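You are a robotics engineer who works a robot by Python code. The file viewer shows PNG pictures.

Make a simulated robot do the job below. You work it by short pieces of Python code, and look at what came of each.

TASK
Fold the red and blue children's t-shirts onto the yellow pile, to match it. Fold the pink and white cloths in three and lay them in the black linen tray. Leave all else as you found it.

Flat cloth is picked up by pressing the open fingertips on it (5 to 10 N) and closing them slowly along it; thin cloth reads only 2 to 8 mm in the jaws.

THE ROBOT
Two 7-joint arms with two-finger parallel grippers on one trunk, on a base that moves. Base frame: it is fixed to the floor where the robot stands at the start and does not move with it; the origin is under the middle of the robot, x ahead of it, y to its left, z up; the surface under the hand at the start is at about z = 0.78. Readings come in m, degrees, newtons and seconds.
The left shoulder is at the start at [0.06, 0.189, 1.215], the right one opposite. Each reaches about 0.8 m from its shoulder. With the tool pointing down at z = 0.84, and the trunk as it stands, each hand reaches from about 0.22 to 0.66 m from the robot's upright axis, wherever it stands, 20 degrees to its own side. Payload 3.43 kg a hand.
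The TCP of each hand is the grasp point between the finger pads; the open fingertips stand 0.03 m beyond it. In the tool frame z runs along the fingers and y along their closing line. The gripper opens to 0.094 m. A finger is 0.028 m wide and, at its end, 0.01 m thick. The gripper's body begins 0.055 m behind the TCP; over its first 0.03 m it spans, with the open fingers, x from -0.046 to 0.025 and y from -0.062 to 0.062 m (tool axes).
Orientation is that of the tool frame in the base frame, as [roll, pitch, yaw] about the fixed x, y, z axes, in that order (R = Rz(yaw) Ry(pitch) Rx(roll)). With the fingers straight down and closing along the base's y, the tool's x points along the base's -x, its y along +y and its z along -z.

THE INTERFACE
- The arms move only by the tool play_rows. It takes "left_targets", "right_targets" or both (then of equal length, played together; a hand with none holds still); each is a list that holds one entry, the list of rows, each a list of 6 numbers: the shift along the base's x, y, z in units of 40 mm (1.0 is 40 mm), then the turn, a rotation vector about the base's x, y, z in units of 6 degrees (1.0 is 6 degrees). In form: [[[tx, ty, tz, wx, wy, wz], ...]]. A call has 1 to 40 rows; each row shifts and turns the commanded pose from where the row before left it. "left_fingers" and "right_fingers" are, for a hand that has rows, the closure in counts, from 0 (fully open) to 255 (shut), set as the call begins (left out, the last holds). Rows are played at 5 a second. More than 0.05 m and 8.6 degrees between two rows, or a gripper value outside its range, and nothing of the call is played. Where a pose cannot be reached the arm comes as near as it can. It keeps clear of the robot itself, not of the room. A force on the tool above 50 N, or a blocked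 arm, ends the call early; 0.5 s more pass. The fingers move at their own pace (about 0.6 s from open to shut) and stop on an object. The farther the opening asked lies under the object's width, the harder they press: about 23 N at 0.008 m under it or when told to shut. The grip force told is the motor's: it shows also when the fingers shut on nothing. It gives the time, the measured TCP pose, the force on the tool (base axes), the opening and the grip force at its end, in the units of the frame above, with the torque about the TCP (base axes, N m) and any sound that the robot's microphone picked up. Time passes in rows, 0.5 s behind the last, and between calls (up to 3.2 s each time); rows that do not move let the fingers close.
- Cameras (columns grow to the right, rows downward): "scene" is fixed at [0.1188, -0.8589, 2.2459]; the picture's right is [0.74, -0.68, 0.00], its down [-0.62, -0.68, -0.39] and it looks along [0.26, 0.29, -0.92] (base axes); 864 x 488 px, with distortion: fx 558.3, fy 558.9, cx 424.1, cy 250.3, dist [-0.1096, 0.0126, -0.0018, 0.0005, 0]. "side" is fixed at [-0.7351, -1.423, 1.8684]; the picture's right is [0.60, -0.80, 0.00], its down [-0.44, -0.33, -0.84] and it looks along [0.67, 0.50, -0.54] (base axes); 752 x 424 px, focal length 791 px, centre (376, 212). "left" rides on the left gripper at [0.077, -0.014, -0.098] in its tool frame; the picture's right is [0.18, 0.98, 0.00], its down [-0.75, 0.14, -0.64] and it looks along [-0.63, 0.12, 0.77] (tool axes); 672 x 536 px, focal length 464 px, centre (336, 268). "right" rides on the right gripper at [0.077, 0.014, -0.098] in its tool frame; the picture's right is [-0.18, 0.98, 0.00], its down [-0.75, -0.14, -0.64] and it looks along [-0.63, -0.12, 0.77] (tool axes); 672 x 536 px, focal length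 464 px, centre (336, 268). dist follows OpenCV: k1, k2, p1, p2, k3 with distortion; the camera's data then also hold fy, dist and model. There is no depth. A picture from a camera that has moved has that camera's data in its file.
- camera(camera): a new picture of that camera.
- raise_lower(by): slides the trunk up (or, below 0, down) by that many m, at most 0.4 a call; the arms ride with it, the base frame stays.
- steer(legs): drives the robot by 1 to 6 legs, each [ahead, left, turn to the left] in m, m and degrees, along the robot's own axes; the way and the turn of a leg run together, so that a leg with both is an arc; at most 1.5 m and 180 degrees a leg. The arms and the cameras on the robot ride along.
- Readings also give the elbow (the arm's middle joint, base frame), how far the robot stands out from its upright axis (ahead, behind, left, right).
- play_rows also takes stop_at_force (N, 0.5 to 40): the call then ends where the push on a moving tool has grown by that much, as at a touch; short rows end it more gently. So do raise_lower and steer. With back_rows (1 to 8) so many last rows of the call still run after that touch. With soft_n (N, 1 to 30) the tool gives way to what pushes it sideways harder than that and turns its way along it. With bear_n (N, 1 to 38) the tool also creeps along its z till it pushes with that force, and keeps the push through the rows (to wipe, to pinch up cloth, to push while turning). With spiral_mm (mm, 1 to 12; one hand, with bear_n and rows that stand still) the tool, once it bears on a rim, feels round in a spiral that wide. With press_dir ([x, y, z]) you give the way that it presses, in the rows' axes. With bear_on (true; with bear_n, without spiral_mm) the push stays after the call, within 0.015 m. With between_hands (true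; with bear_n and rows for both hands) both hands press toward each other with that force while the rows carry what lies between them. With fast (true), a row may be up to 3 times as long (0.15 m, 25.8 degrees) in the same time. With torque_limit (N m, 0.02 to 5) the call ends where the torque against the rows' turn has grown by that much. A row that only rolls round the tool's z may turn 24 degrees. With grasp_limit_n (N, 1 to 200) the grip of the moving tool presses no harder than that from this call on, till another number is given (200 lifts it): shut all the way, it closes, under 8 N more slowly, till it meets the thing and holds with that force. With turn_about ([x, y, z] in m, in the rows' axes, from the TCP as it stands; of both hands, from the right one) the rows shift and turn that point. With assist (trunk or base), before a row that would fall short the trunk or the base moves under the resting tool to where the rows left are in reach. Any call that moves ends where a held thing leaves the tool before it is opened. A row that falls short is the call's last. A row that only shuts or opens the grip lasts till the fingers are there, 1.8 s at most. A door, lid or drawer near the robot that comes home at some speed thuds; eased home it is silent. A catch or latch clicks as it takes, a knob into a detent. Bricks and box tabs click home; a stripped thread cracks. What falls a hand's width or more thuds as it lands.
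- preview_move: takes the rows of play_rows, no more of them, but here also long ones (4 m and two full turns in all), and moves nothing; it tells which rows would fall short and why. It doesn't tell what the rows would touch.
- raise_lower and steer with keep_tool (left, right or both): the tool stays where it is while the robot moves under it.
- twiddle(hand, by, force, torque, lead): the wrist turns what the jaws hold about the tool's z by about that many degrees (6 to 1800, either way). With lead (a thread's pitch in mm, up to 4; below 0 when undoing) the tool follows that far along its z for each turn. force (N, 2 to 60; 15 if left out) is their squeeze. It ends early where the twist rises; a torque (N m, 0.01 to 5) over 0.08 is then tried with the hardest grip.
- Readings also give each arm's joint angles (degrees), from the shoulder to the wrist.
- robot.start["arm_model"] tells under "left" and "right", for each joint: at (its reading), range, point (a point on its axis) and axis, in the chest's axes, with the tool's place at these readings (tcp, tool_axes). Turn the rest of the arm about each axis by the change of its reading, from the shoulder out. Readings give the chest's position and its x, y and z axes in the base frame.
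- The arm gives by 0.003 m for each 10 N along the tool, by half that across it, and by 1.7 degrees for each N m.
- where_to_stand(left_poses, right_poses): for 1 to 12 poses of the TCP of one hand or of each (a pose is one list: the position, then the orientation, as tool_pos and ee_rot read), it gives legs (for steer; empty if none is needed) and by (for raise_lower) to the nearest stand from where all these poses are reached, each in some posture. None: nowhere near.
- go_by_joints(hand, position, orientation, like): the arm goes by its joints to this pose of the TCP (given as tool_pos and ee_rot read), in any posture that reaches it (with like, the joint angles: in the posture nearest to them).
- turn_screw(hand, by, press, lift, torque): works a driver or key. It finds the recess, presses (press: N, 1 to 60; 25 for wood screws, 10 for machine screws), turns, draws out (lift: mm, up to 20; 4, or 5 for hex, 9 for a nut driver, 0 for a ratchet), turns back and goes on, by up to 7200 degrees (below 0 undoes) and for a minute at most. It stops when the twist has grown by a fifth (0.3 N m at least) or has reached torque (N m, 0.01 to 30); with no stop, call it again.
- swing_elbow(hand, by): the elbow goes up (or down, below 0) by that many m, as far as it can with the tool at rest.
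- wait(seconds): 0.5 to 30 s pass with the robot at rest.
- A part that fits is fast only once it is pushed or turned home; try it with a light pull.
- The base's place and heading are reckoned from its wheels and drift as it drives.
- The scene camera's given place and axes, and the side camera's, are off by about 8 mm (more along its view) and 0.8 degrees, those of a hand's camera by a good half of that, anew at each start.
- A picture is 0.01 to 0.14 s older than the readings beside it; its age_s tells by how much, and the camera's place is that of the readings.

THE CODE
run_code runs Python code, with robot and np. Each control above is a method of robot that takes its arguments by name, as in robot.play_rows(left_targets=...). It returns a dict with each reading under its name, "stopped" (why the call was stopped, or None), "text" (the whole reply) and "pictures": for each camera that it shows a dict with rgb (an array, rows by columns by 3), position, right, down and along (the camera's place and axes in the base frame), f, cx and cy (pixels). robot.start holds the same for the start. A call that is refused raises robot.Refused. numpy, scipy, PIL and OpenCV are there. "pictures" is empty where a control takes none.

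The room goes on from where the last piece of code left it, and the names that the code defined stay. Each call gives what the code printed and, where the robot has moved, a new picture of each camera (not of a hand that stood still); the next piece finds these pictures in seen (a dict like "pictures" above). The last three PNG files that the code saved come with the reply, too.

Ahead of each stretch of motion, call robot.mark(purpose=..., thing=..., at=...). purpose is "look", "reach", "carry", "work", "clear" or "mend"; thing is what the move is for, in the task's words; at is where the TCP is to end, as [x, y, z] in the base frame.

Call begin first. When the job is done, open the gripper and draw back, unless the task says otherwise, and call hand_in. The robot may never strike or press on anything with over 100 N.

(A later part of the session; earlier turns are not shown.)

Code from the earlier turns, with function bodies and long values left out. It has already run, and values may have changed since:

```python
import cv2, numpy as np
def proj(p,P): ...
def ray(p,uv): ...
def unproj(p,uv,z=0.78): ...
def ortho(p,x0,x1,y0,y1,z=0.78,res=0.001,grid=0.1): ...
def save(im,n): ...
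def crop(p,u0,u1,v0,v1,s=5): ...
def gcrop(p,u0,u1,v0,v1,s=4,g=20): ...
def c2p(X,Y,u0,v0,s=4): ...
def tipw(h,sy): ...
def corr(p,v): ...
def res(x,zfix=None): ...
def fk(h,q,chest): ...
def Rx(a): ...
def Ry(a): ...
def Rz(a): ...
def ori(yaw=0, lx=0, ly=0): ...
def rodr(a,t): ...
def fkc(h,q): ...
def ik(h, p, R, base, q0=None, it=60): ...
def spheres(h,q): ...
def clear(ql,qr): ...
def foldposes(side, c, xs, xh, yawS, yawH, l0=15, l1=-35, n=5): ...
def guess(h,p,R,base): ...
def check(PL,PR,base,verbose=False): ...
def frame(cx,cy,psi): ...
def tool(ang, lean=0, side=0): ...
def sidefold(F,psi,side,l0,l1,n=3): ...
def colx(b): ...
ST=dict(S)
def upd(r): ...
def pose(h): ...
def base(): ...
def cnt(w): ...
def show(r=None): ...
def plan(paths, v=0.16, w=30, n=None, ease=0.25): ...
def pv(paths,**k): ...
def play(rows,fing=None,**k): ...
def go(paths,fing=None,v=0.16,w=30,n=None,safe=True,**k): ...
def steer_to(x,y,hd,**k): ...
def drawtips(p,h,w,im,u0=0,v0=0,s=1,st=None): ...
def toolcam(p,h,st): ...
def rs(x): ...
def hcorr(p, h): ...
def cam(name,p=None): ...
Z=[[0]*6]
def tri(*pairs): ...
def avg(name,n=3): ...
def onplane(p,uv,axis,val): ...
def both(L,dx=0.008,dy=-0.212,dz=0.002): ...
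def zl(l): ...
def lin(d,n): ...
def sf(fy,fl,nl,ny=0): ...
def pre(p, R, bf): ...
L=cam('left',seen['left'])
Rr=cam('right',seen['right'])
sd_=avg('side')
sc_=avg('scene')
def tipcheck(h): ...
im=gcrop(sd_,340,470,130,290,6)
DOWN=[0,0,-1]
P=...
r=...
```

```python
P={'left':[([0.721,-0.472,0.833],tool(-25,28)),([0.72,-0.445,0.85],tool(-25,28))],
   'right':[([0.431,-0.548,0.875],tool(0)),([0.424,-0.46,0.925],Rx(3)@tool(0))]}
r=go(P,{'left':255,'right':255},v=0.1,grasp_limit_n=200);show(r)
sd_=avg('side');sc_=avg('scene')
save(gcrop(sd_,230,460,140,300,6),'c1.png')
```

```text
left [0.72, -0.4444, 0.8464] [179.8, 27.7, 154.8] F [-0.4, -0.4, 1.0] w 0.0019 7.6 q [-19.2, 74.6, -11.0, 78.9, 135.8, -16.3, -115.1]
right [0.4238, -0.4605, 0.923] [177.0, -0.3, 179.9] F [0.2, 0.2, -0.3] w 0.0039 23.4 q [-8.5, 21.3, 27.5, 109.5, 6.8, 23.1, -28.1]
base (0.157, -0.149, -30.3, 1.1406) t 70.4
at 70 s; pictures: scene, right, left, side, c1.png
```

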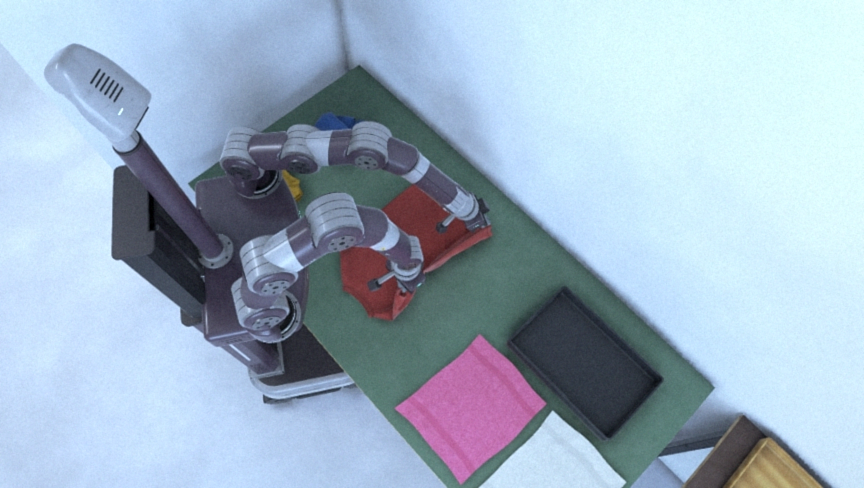

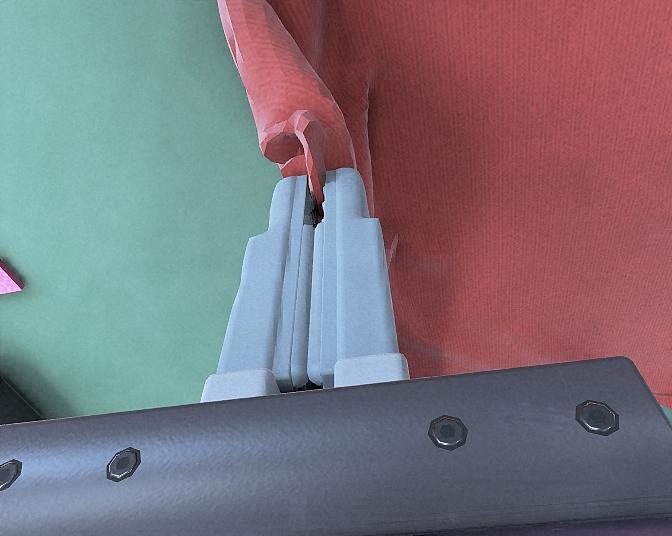

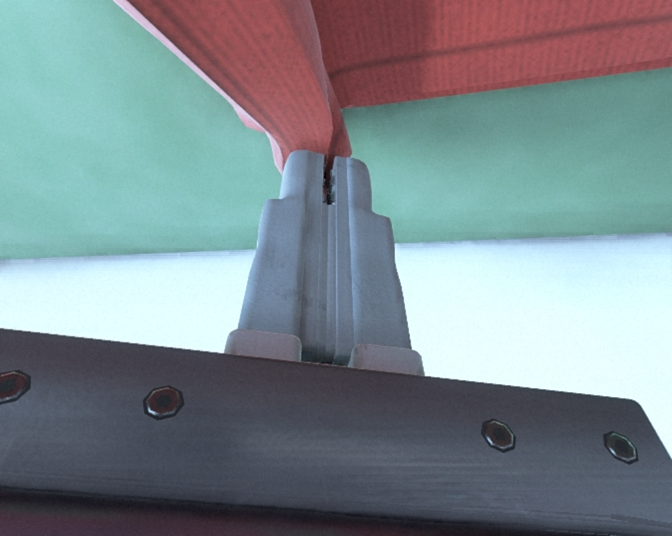

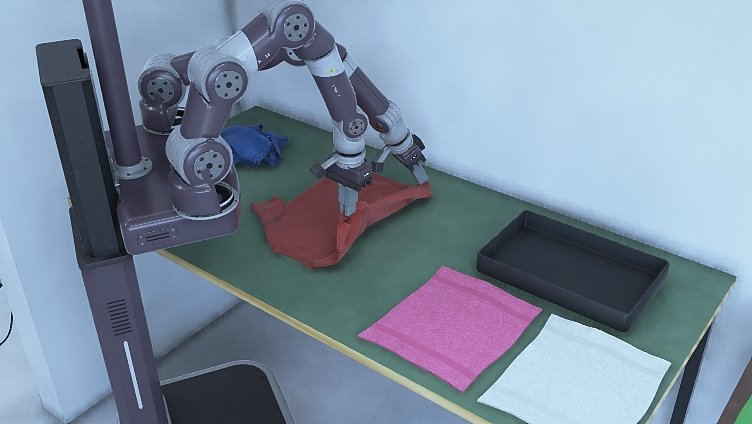

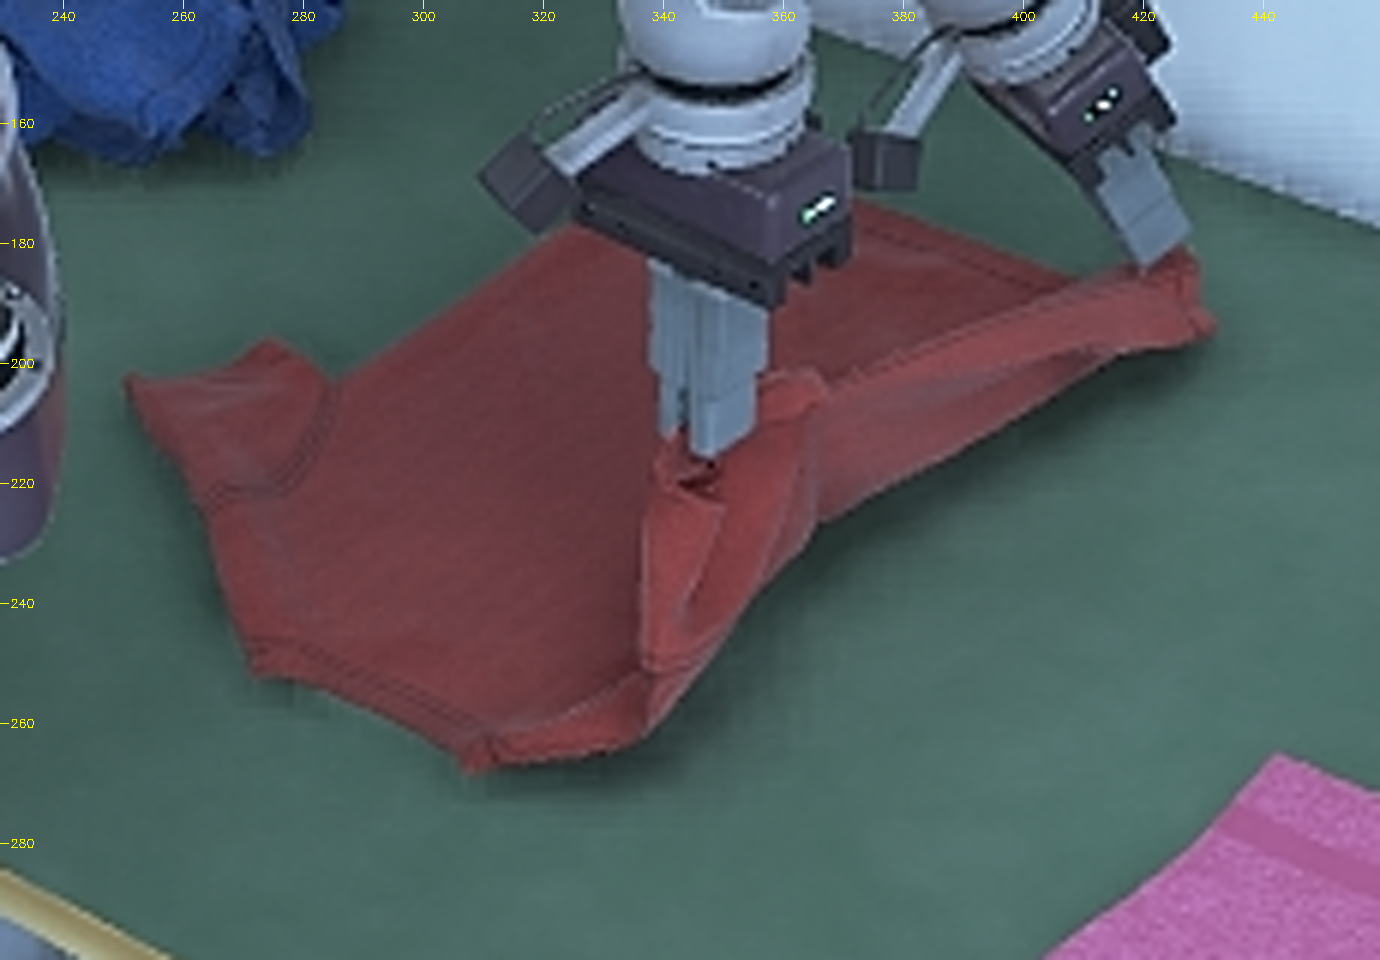

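```python
P={'left':[([0.719,-0.417,0.843],tool(-25,28)),([0.718,-0.402,0.826],tool(-25,28))],
   'right':[([0.419,-0.385,0.897],Rx(6)@tool(0)),([0.416,-0.338,0.832],Rx(8)@tool(0))]}
r=go(P,v=0.1);show(r)
sd_=avg('side');sc_=avg('scene')
save(gcrop(sd_,230,460,140,300,6),'c1.png');save(ortho(sc_,0.25,0.85,-0.7,0.0,z=0.788,res=0.0007,grid=0.05),'c2.png')
```

```text
left [0.7178, -0.4011, 0.8261] [-179.7, 27.9, 155.4] F [-0.4, -0.3, 0.6] w 0.0019 7.8 q [-15.9, 69.5, -3.2, 84.8, 104.2, -10.0, -85.0]
right [0.4163, -0.3368, 0.8316] [172.2, 0.2, 179.9] F [0.2, -0.2, 0.2] w 0.0039 23.0 q [-27.0, 23.7, 49.9, 97.9, 42.3, 11.6, -44.9]
base (0.157, -0.149, -30.3, 1.1405) t 73.0
at 73 s; pictures: scene, right, left, side, c1.png, c2.png
```

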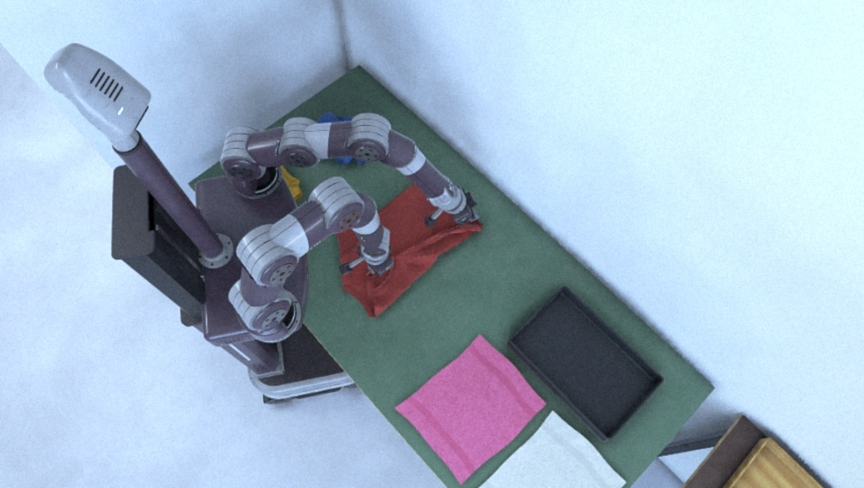

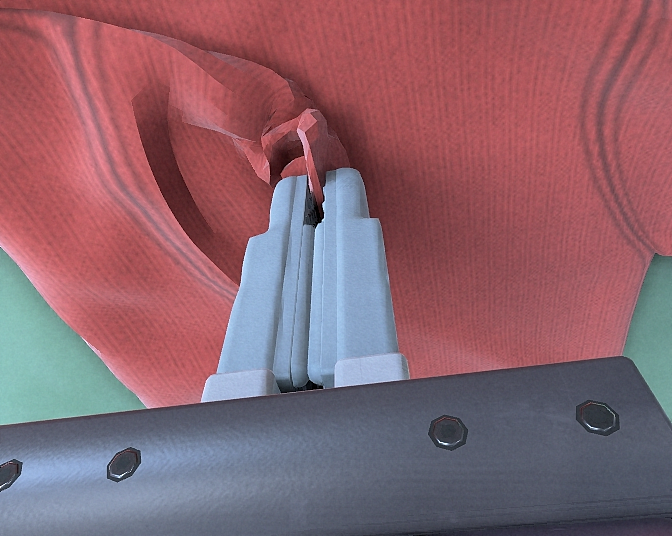

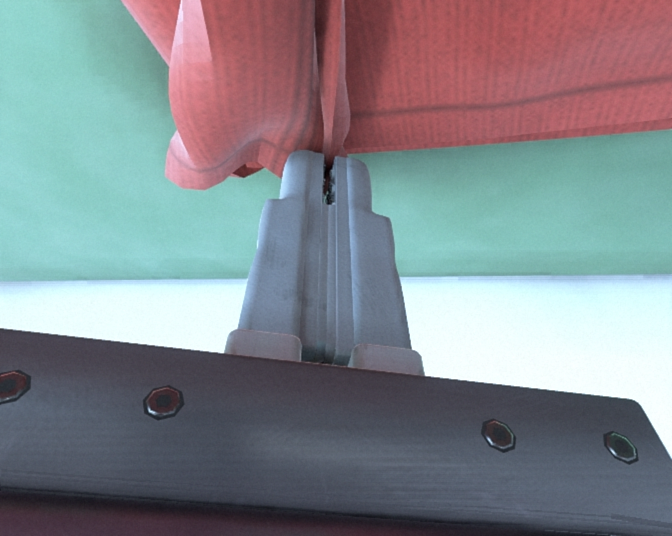

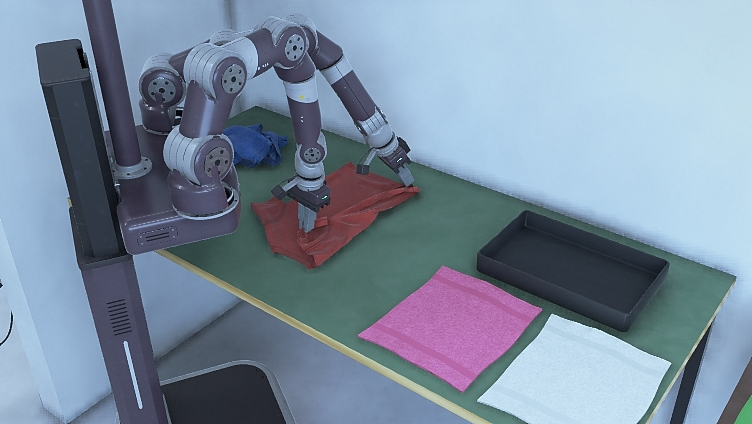

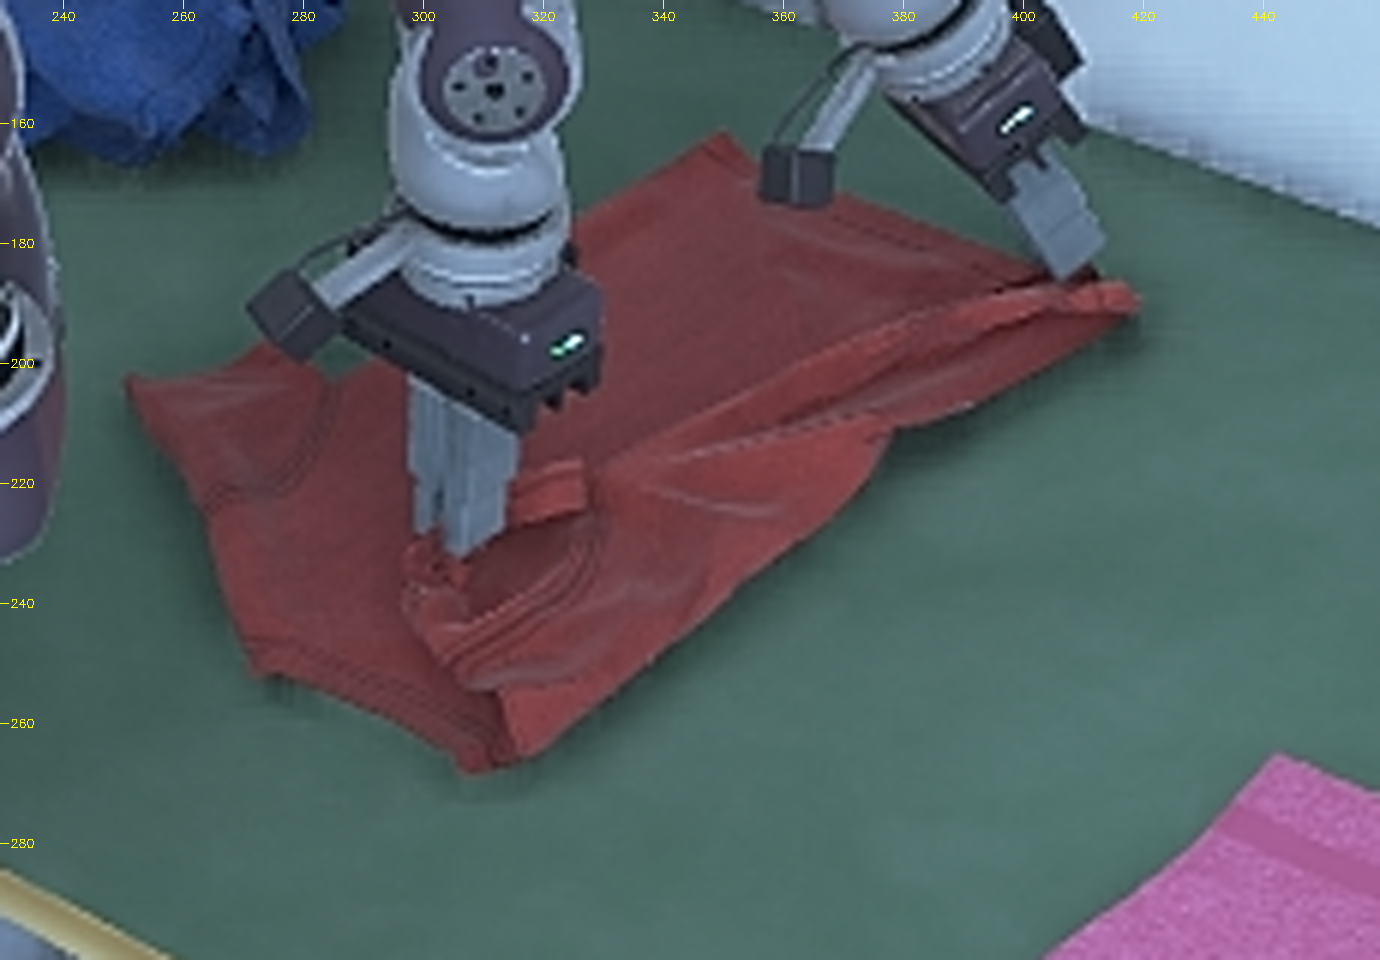

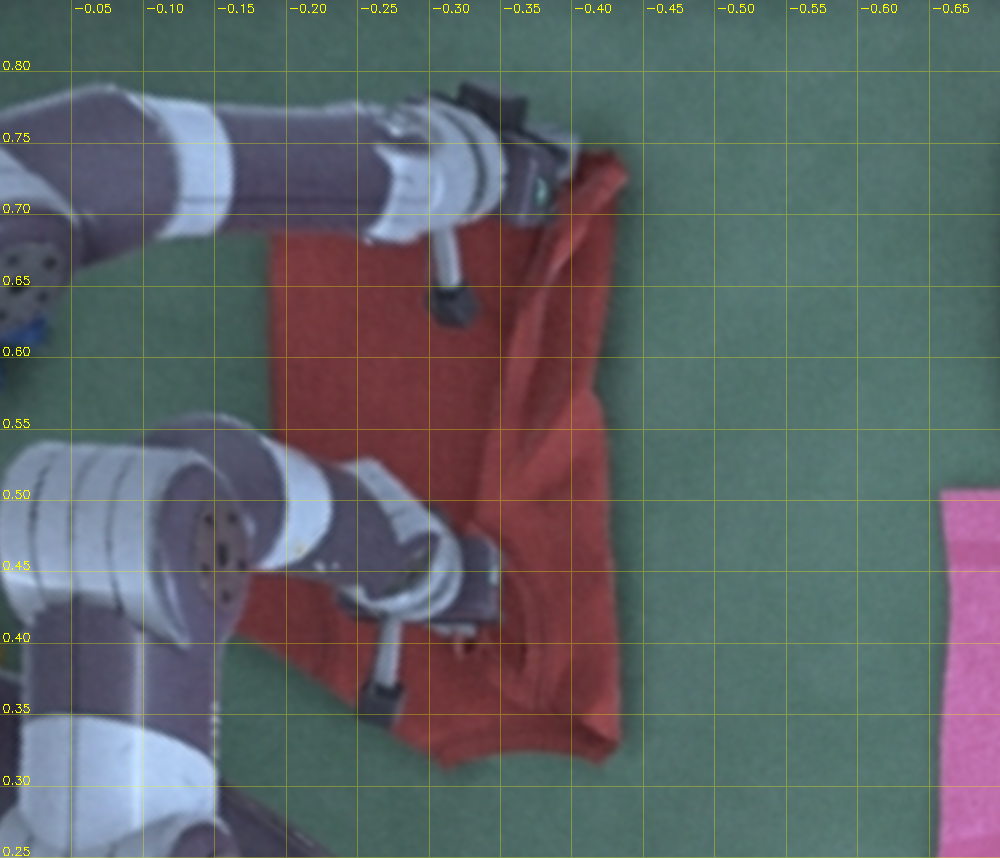

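```python
r=go({'right':[([0.418,-0.385,0.882],Rx(4)@tool(0)),([0.42,-0.415,0.895],Rx(2)@tool(0)),([0.418,-0.392,0.865],tool(0)),([0.416,-0.374,0.83],tool(0))]},v=0.08);show(r)
sd_=avg('side');sc_=avg('scene')
save(gcrop(sd_,230,460,140,300,6),'c1.png');save(ortho(sc_,0.25,0.85,-0.7,0.0,z=0.788,res=0.0007,grid=0.05),'c2.png')
```

```text
left [0.7182, -0.4014, 0.8263] [-179.7, 27.9, 155.4] F [-0.3, -0.1, 0.5] w 0.0019 7.2 q [-15.9, 69.5, -3.3, 84.8, 104.3, -10.0, -85.2]
right [0.4158, -0.3748, 0.83] [179.8, -0.2, -179.8] F [0.1, 0.1, 0.6] w 0.0039 22.7 q [-24.9, 34.0, 32.7, 109.4, 2.5, 4.0, -8.1]
base (0.157, -0.149, -30.3, 1.1405) t 76.5
at 77 s; pictures: scene, right, side, c1.png, c2.png
```

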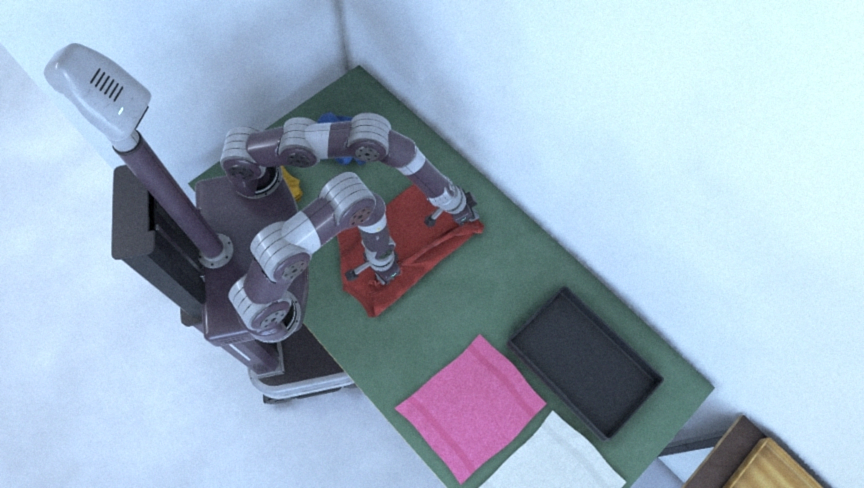

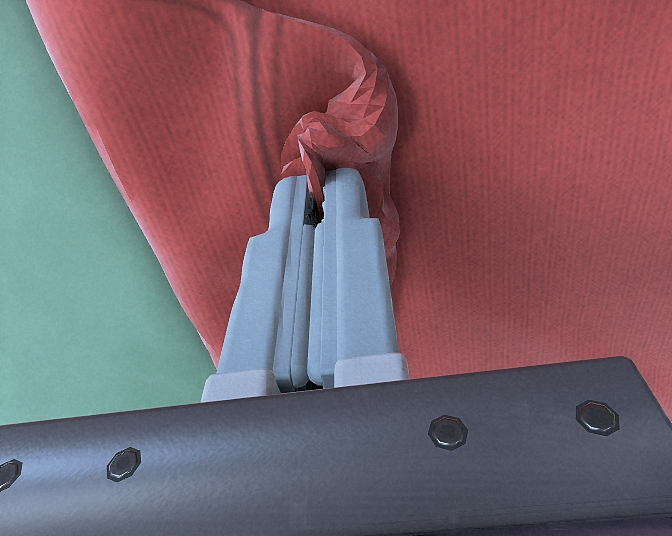

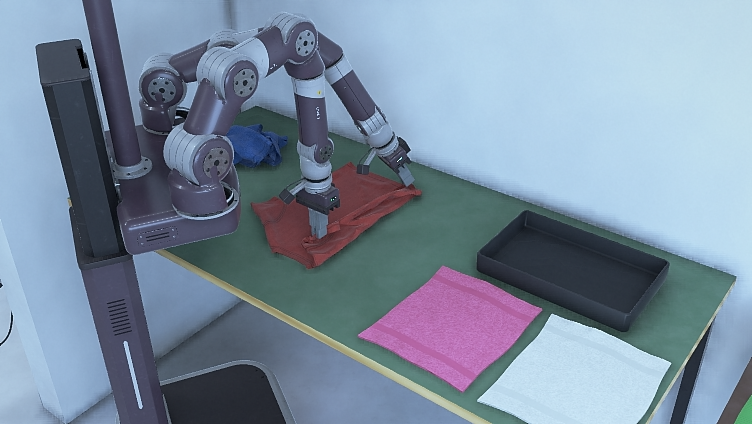

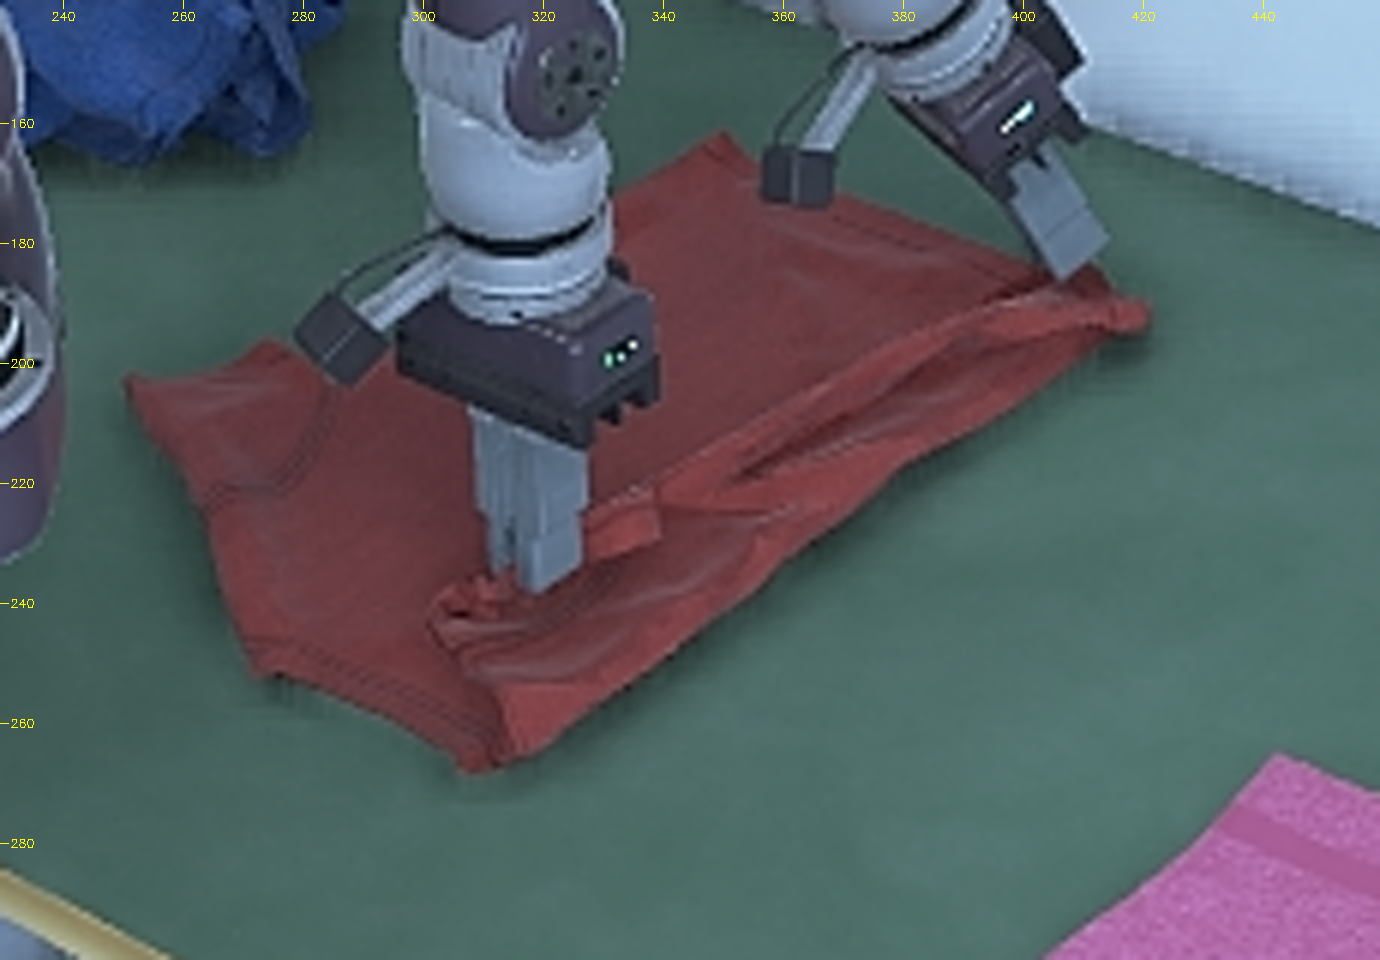

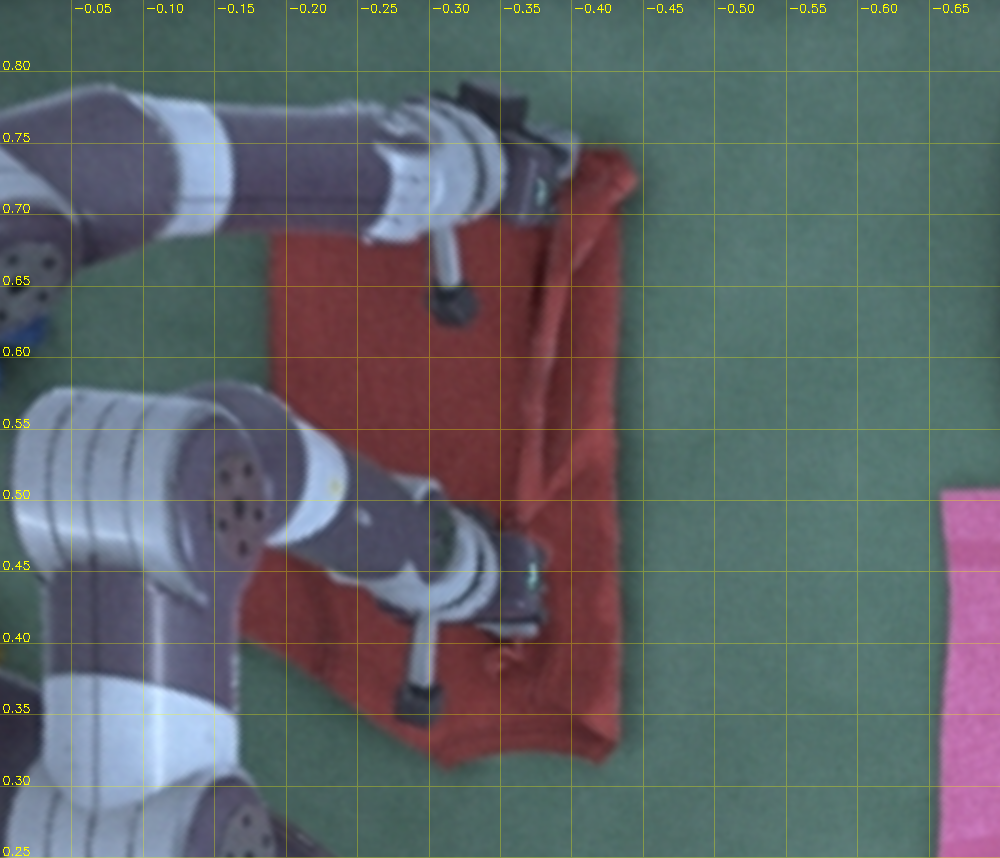

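```python
robot.mark(purpose='mend',thing='red t-shirt',at=[0.416,-0.378,0.832])
r=go({'right':[([0.419,-0.41,0.895],tool(0)),([0.423,-0.465,0.918],tool(0)),([0.427,-0.52,0.89],tool(0))]},v=0.1);show(r)
sd_=avg('side');sc_=avg('scene')
save(gcrop(sd_,230,460,140,300,6),'c1.png');save(ortho(sc_,0.25,0.85,-0.7,0.0,z=0.788,res=0.0007,grid=0.05),'c2.png')
```

```text
left [0.7179, -0.4019, 0.8263] [-179.7, 27.9, 155.4] F [-1.0, -0.7, 0.7] w 0.0019 7.3 q [-15.9, 69.5, -3.3, 84.9, 104.3, -10.0, -85.2]
right [0.4269, -0.52, 0.8893] [-179.8, 0.1, -179.8] F [0.7, 0.6, -0.3] w 0.0039 23.0 q [-1.4, 30.6, 24.9, 104.9, -0.5, 19.2, -28.6]
base (0.157, -0.149, -30.3, 1.1406) t 79.3
at 79 s; pictures: scene, right, side, c1.png, c2.png
```

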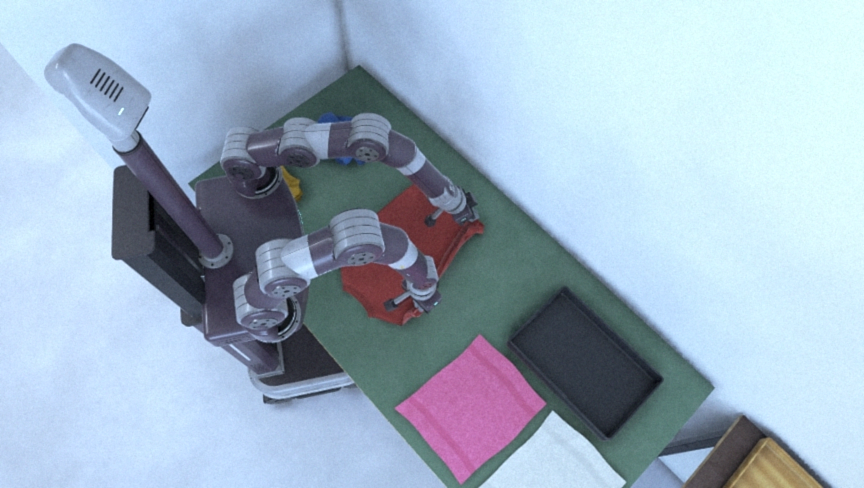

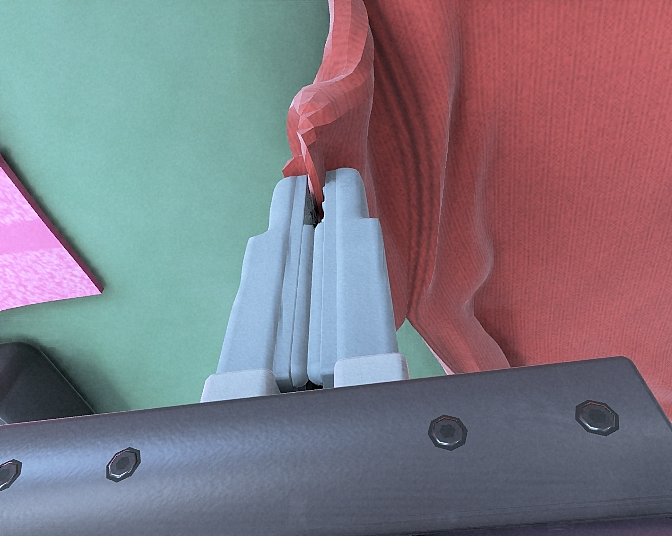

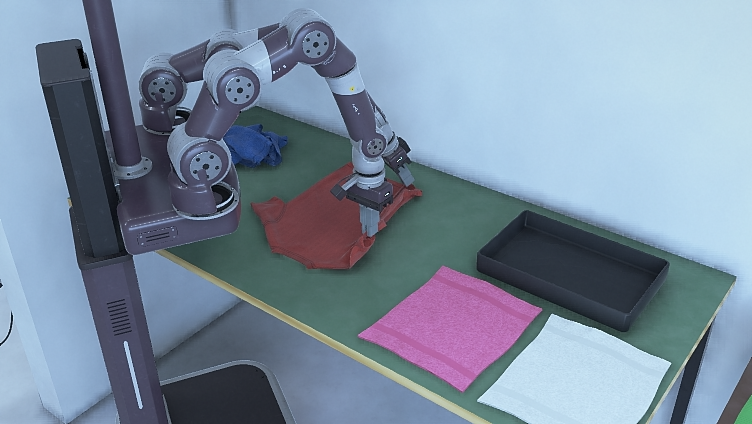

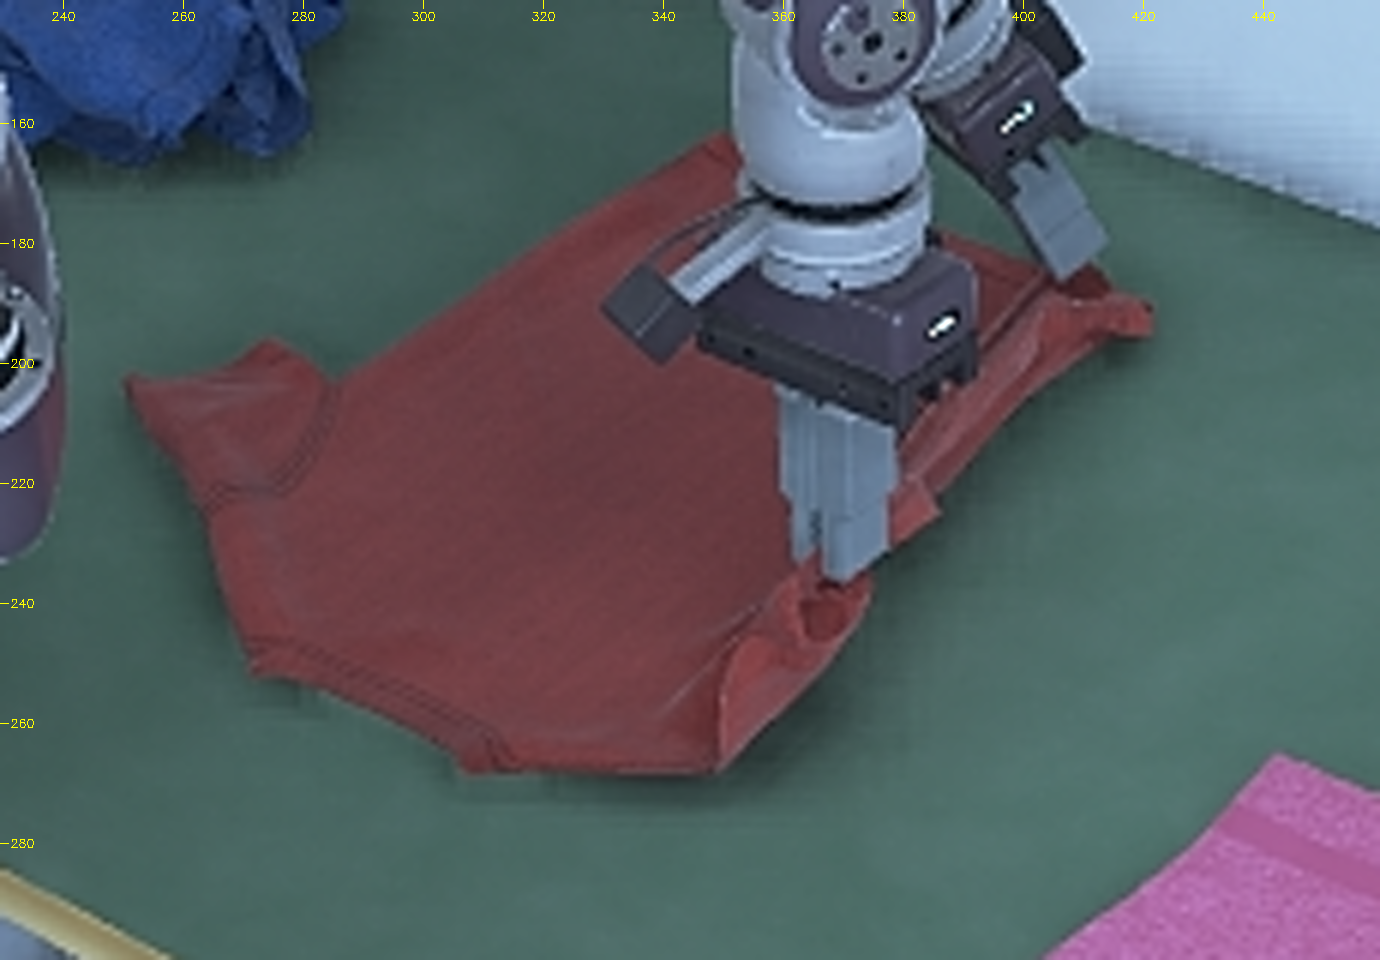

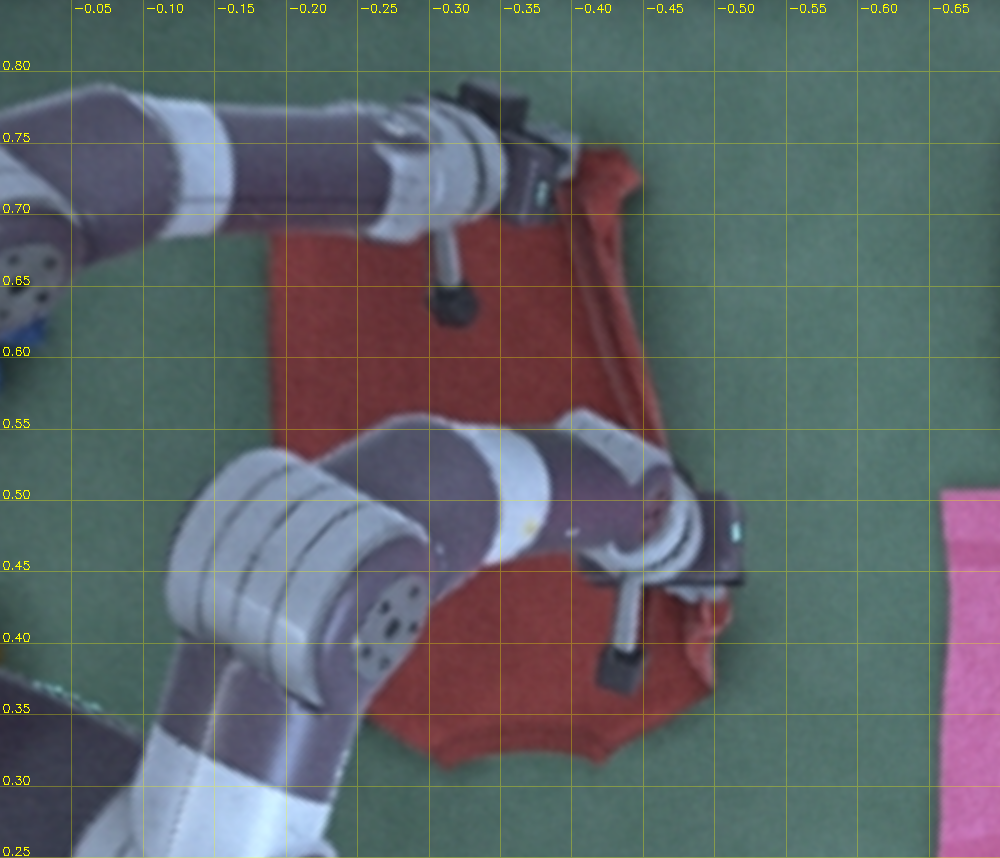

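```python
robot.mark(purpose='work',thing='red t-shirt',at=[0.416,-0.378,0.832])
r=go({'right':[([0.423,-0.468,0.898],tool(0)),([0.419,-0.415,0.875],tool(0)),([0.416,-0.378,0.832],tool(0))]},v=0.09);show(r)
sd_=avg('side');sc_=avg('scene')
save(gcrop(sd_,230,460,140,300,6),'c1.png');save(ortho(sc_,0.25,0.85,-0.7,0.0,z=0.788,res=0.0007,grid=0.05),'c2.png')
```

```text
left [0.7181, -0.4015, 0.8262] [-179.7, 27.9, 155.4] F [-0.2, -0.5, 0.6] w 0.0019 7.4 q [-15.9, 69.5, -3.3, 84.8, 104.4, -10.0, -85.2]
right [0.4162, -0.377, 0.8327] [-180.0, 0.1, 179.9] F [0.1, 0.4, -0.1] w 0.0039 23.1 q [-24.6, 33.0, 33.4, 109.2, 0.0, 4.2, -5.6]
base (0.157, -0.149, -30.3, 1.1406) t 82.3
at 82 s; pictures: scene, right, side, c1.png, c2.png
```

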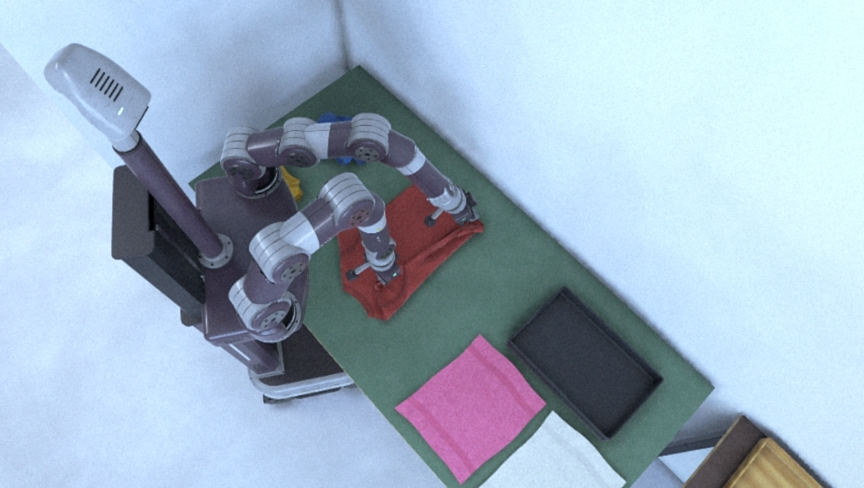

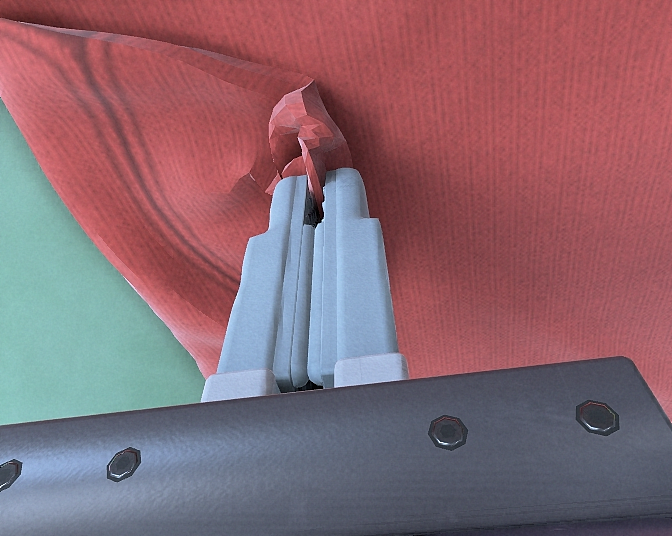

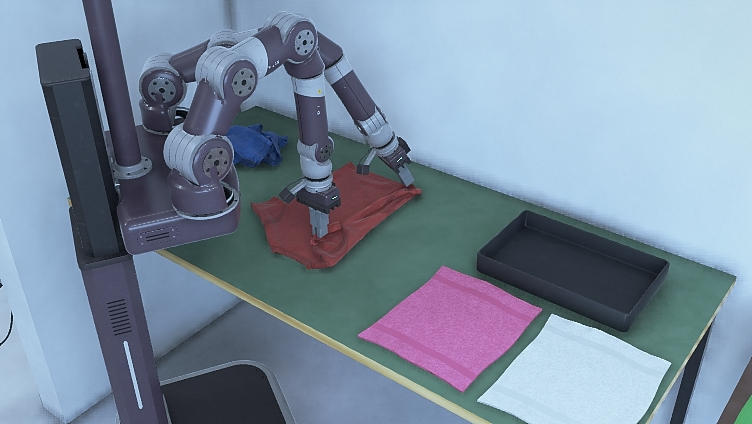

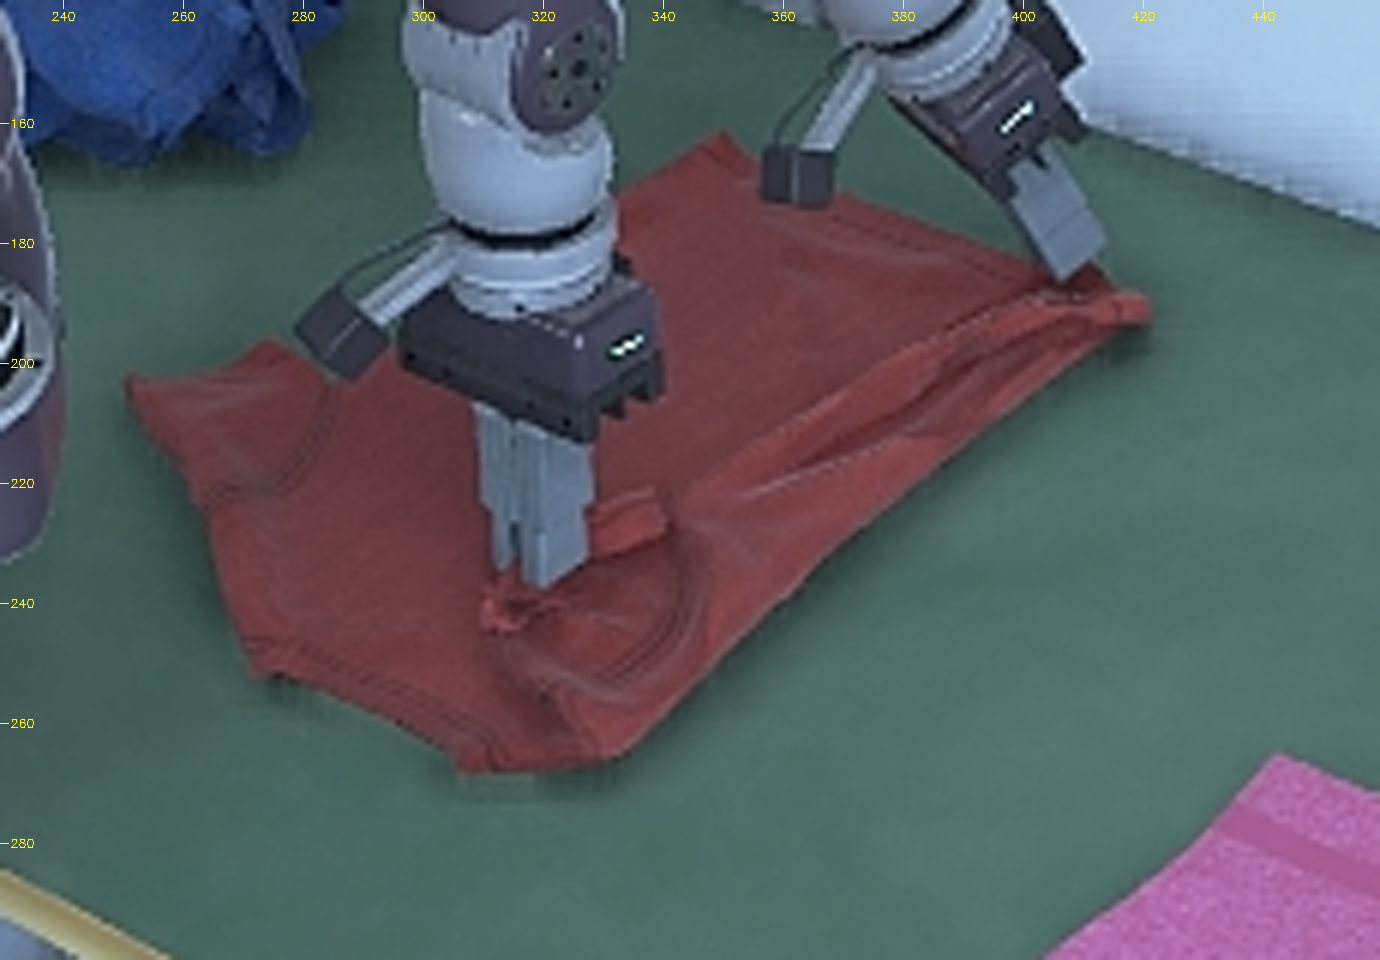

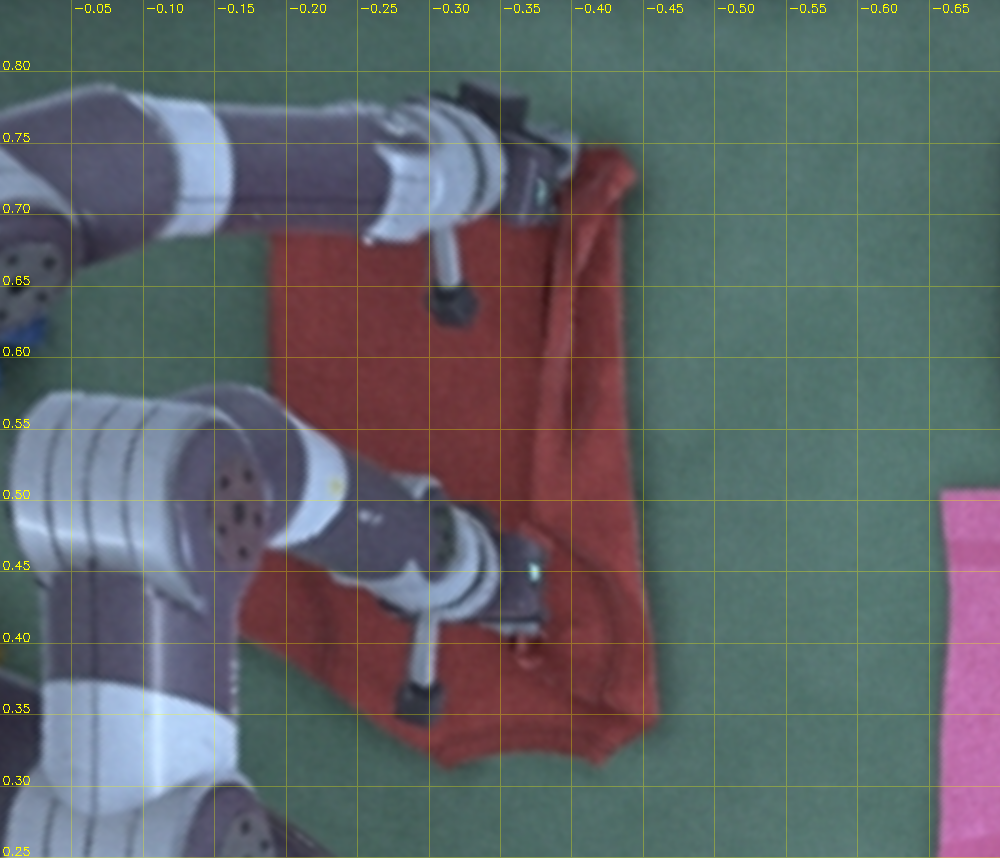

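```python
robot.mark(purpose='clear',thing='red t-shirt',at=[0.42,-0.29,0.83])
r=play({'left':Z*1,'right':Z*1},{'left':cnt(0.02),'right':cnt(0.06)})
P={'left':[([0.716,-0.395,0.84],tool(-25,28)),([0.70,-0.41,0.875],tool(-25,22)),([0.695,-0.43,0.88],tool(-25,20))],
   'right':[([0.42,-0.372,0.825],tool(0)),([0.418,-0.32,0.823],tool(0)),([0.412,-0.275,0.823],Rx(5)@tool(0))]}
r=go(P,v=0.07);show(r)
sd_=avg('side');sc_=avg('scene')
save(gcrop(sd_,230,460,140,300,6),'c1.png');save(ortho(sc_,0.25,0.85,-0.7,0.0,z=0.788,res=0.0007,grid=0.05),'c2.png')
```

```text
left [0.6938, -0.429, 0.8797] [179.8, 20.5, 155.0] F [0.1, -0.4, 0.4] w 0.0199 0.2 q [-19.3, 68.1, -12.1, 84.8, 156.5, -22.1, -134.8]
right [0.412, -0.2748, 0.8234] [175.3, 0.2, 179.8] F [0.0, -0.1, 0.1] w 0.06 0.3 q [-41.0, 23.3, 52.9, 95.1, 31.2, 8.7, -20.1]
base (0.157, -0.149, -30.3, 1.1406) t 86.0
at 88 s; pictures: scene, right, left, side, c1.png, c2.png
```

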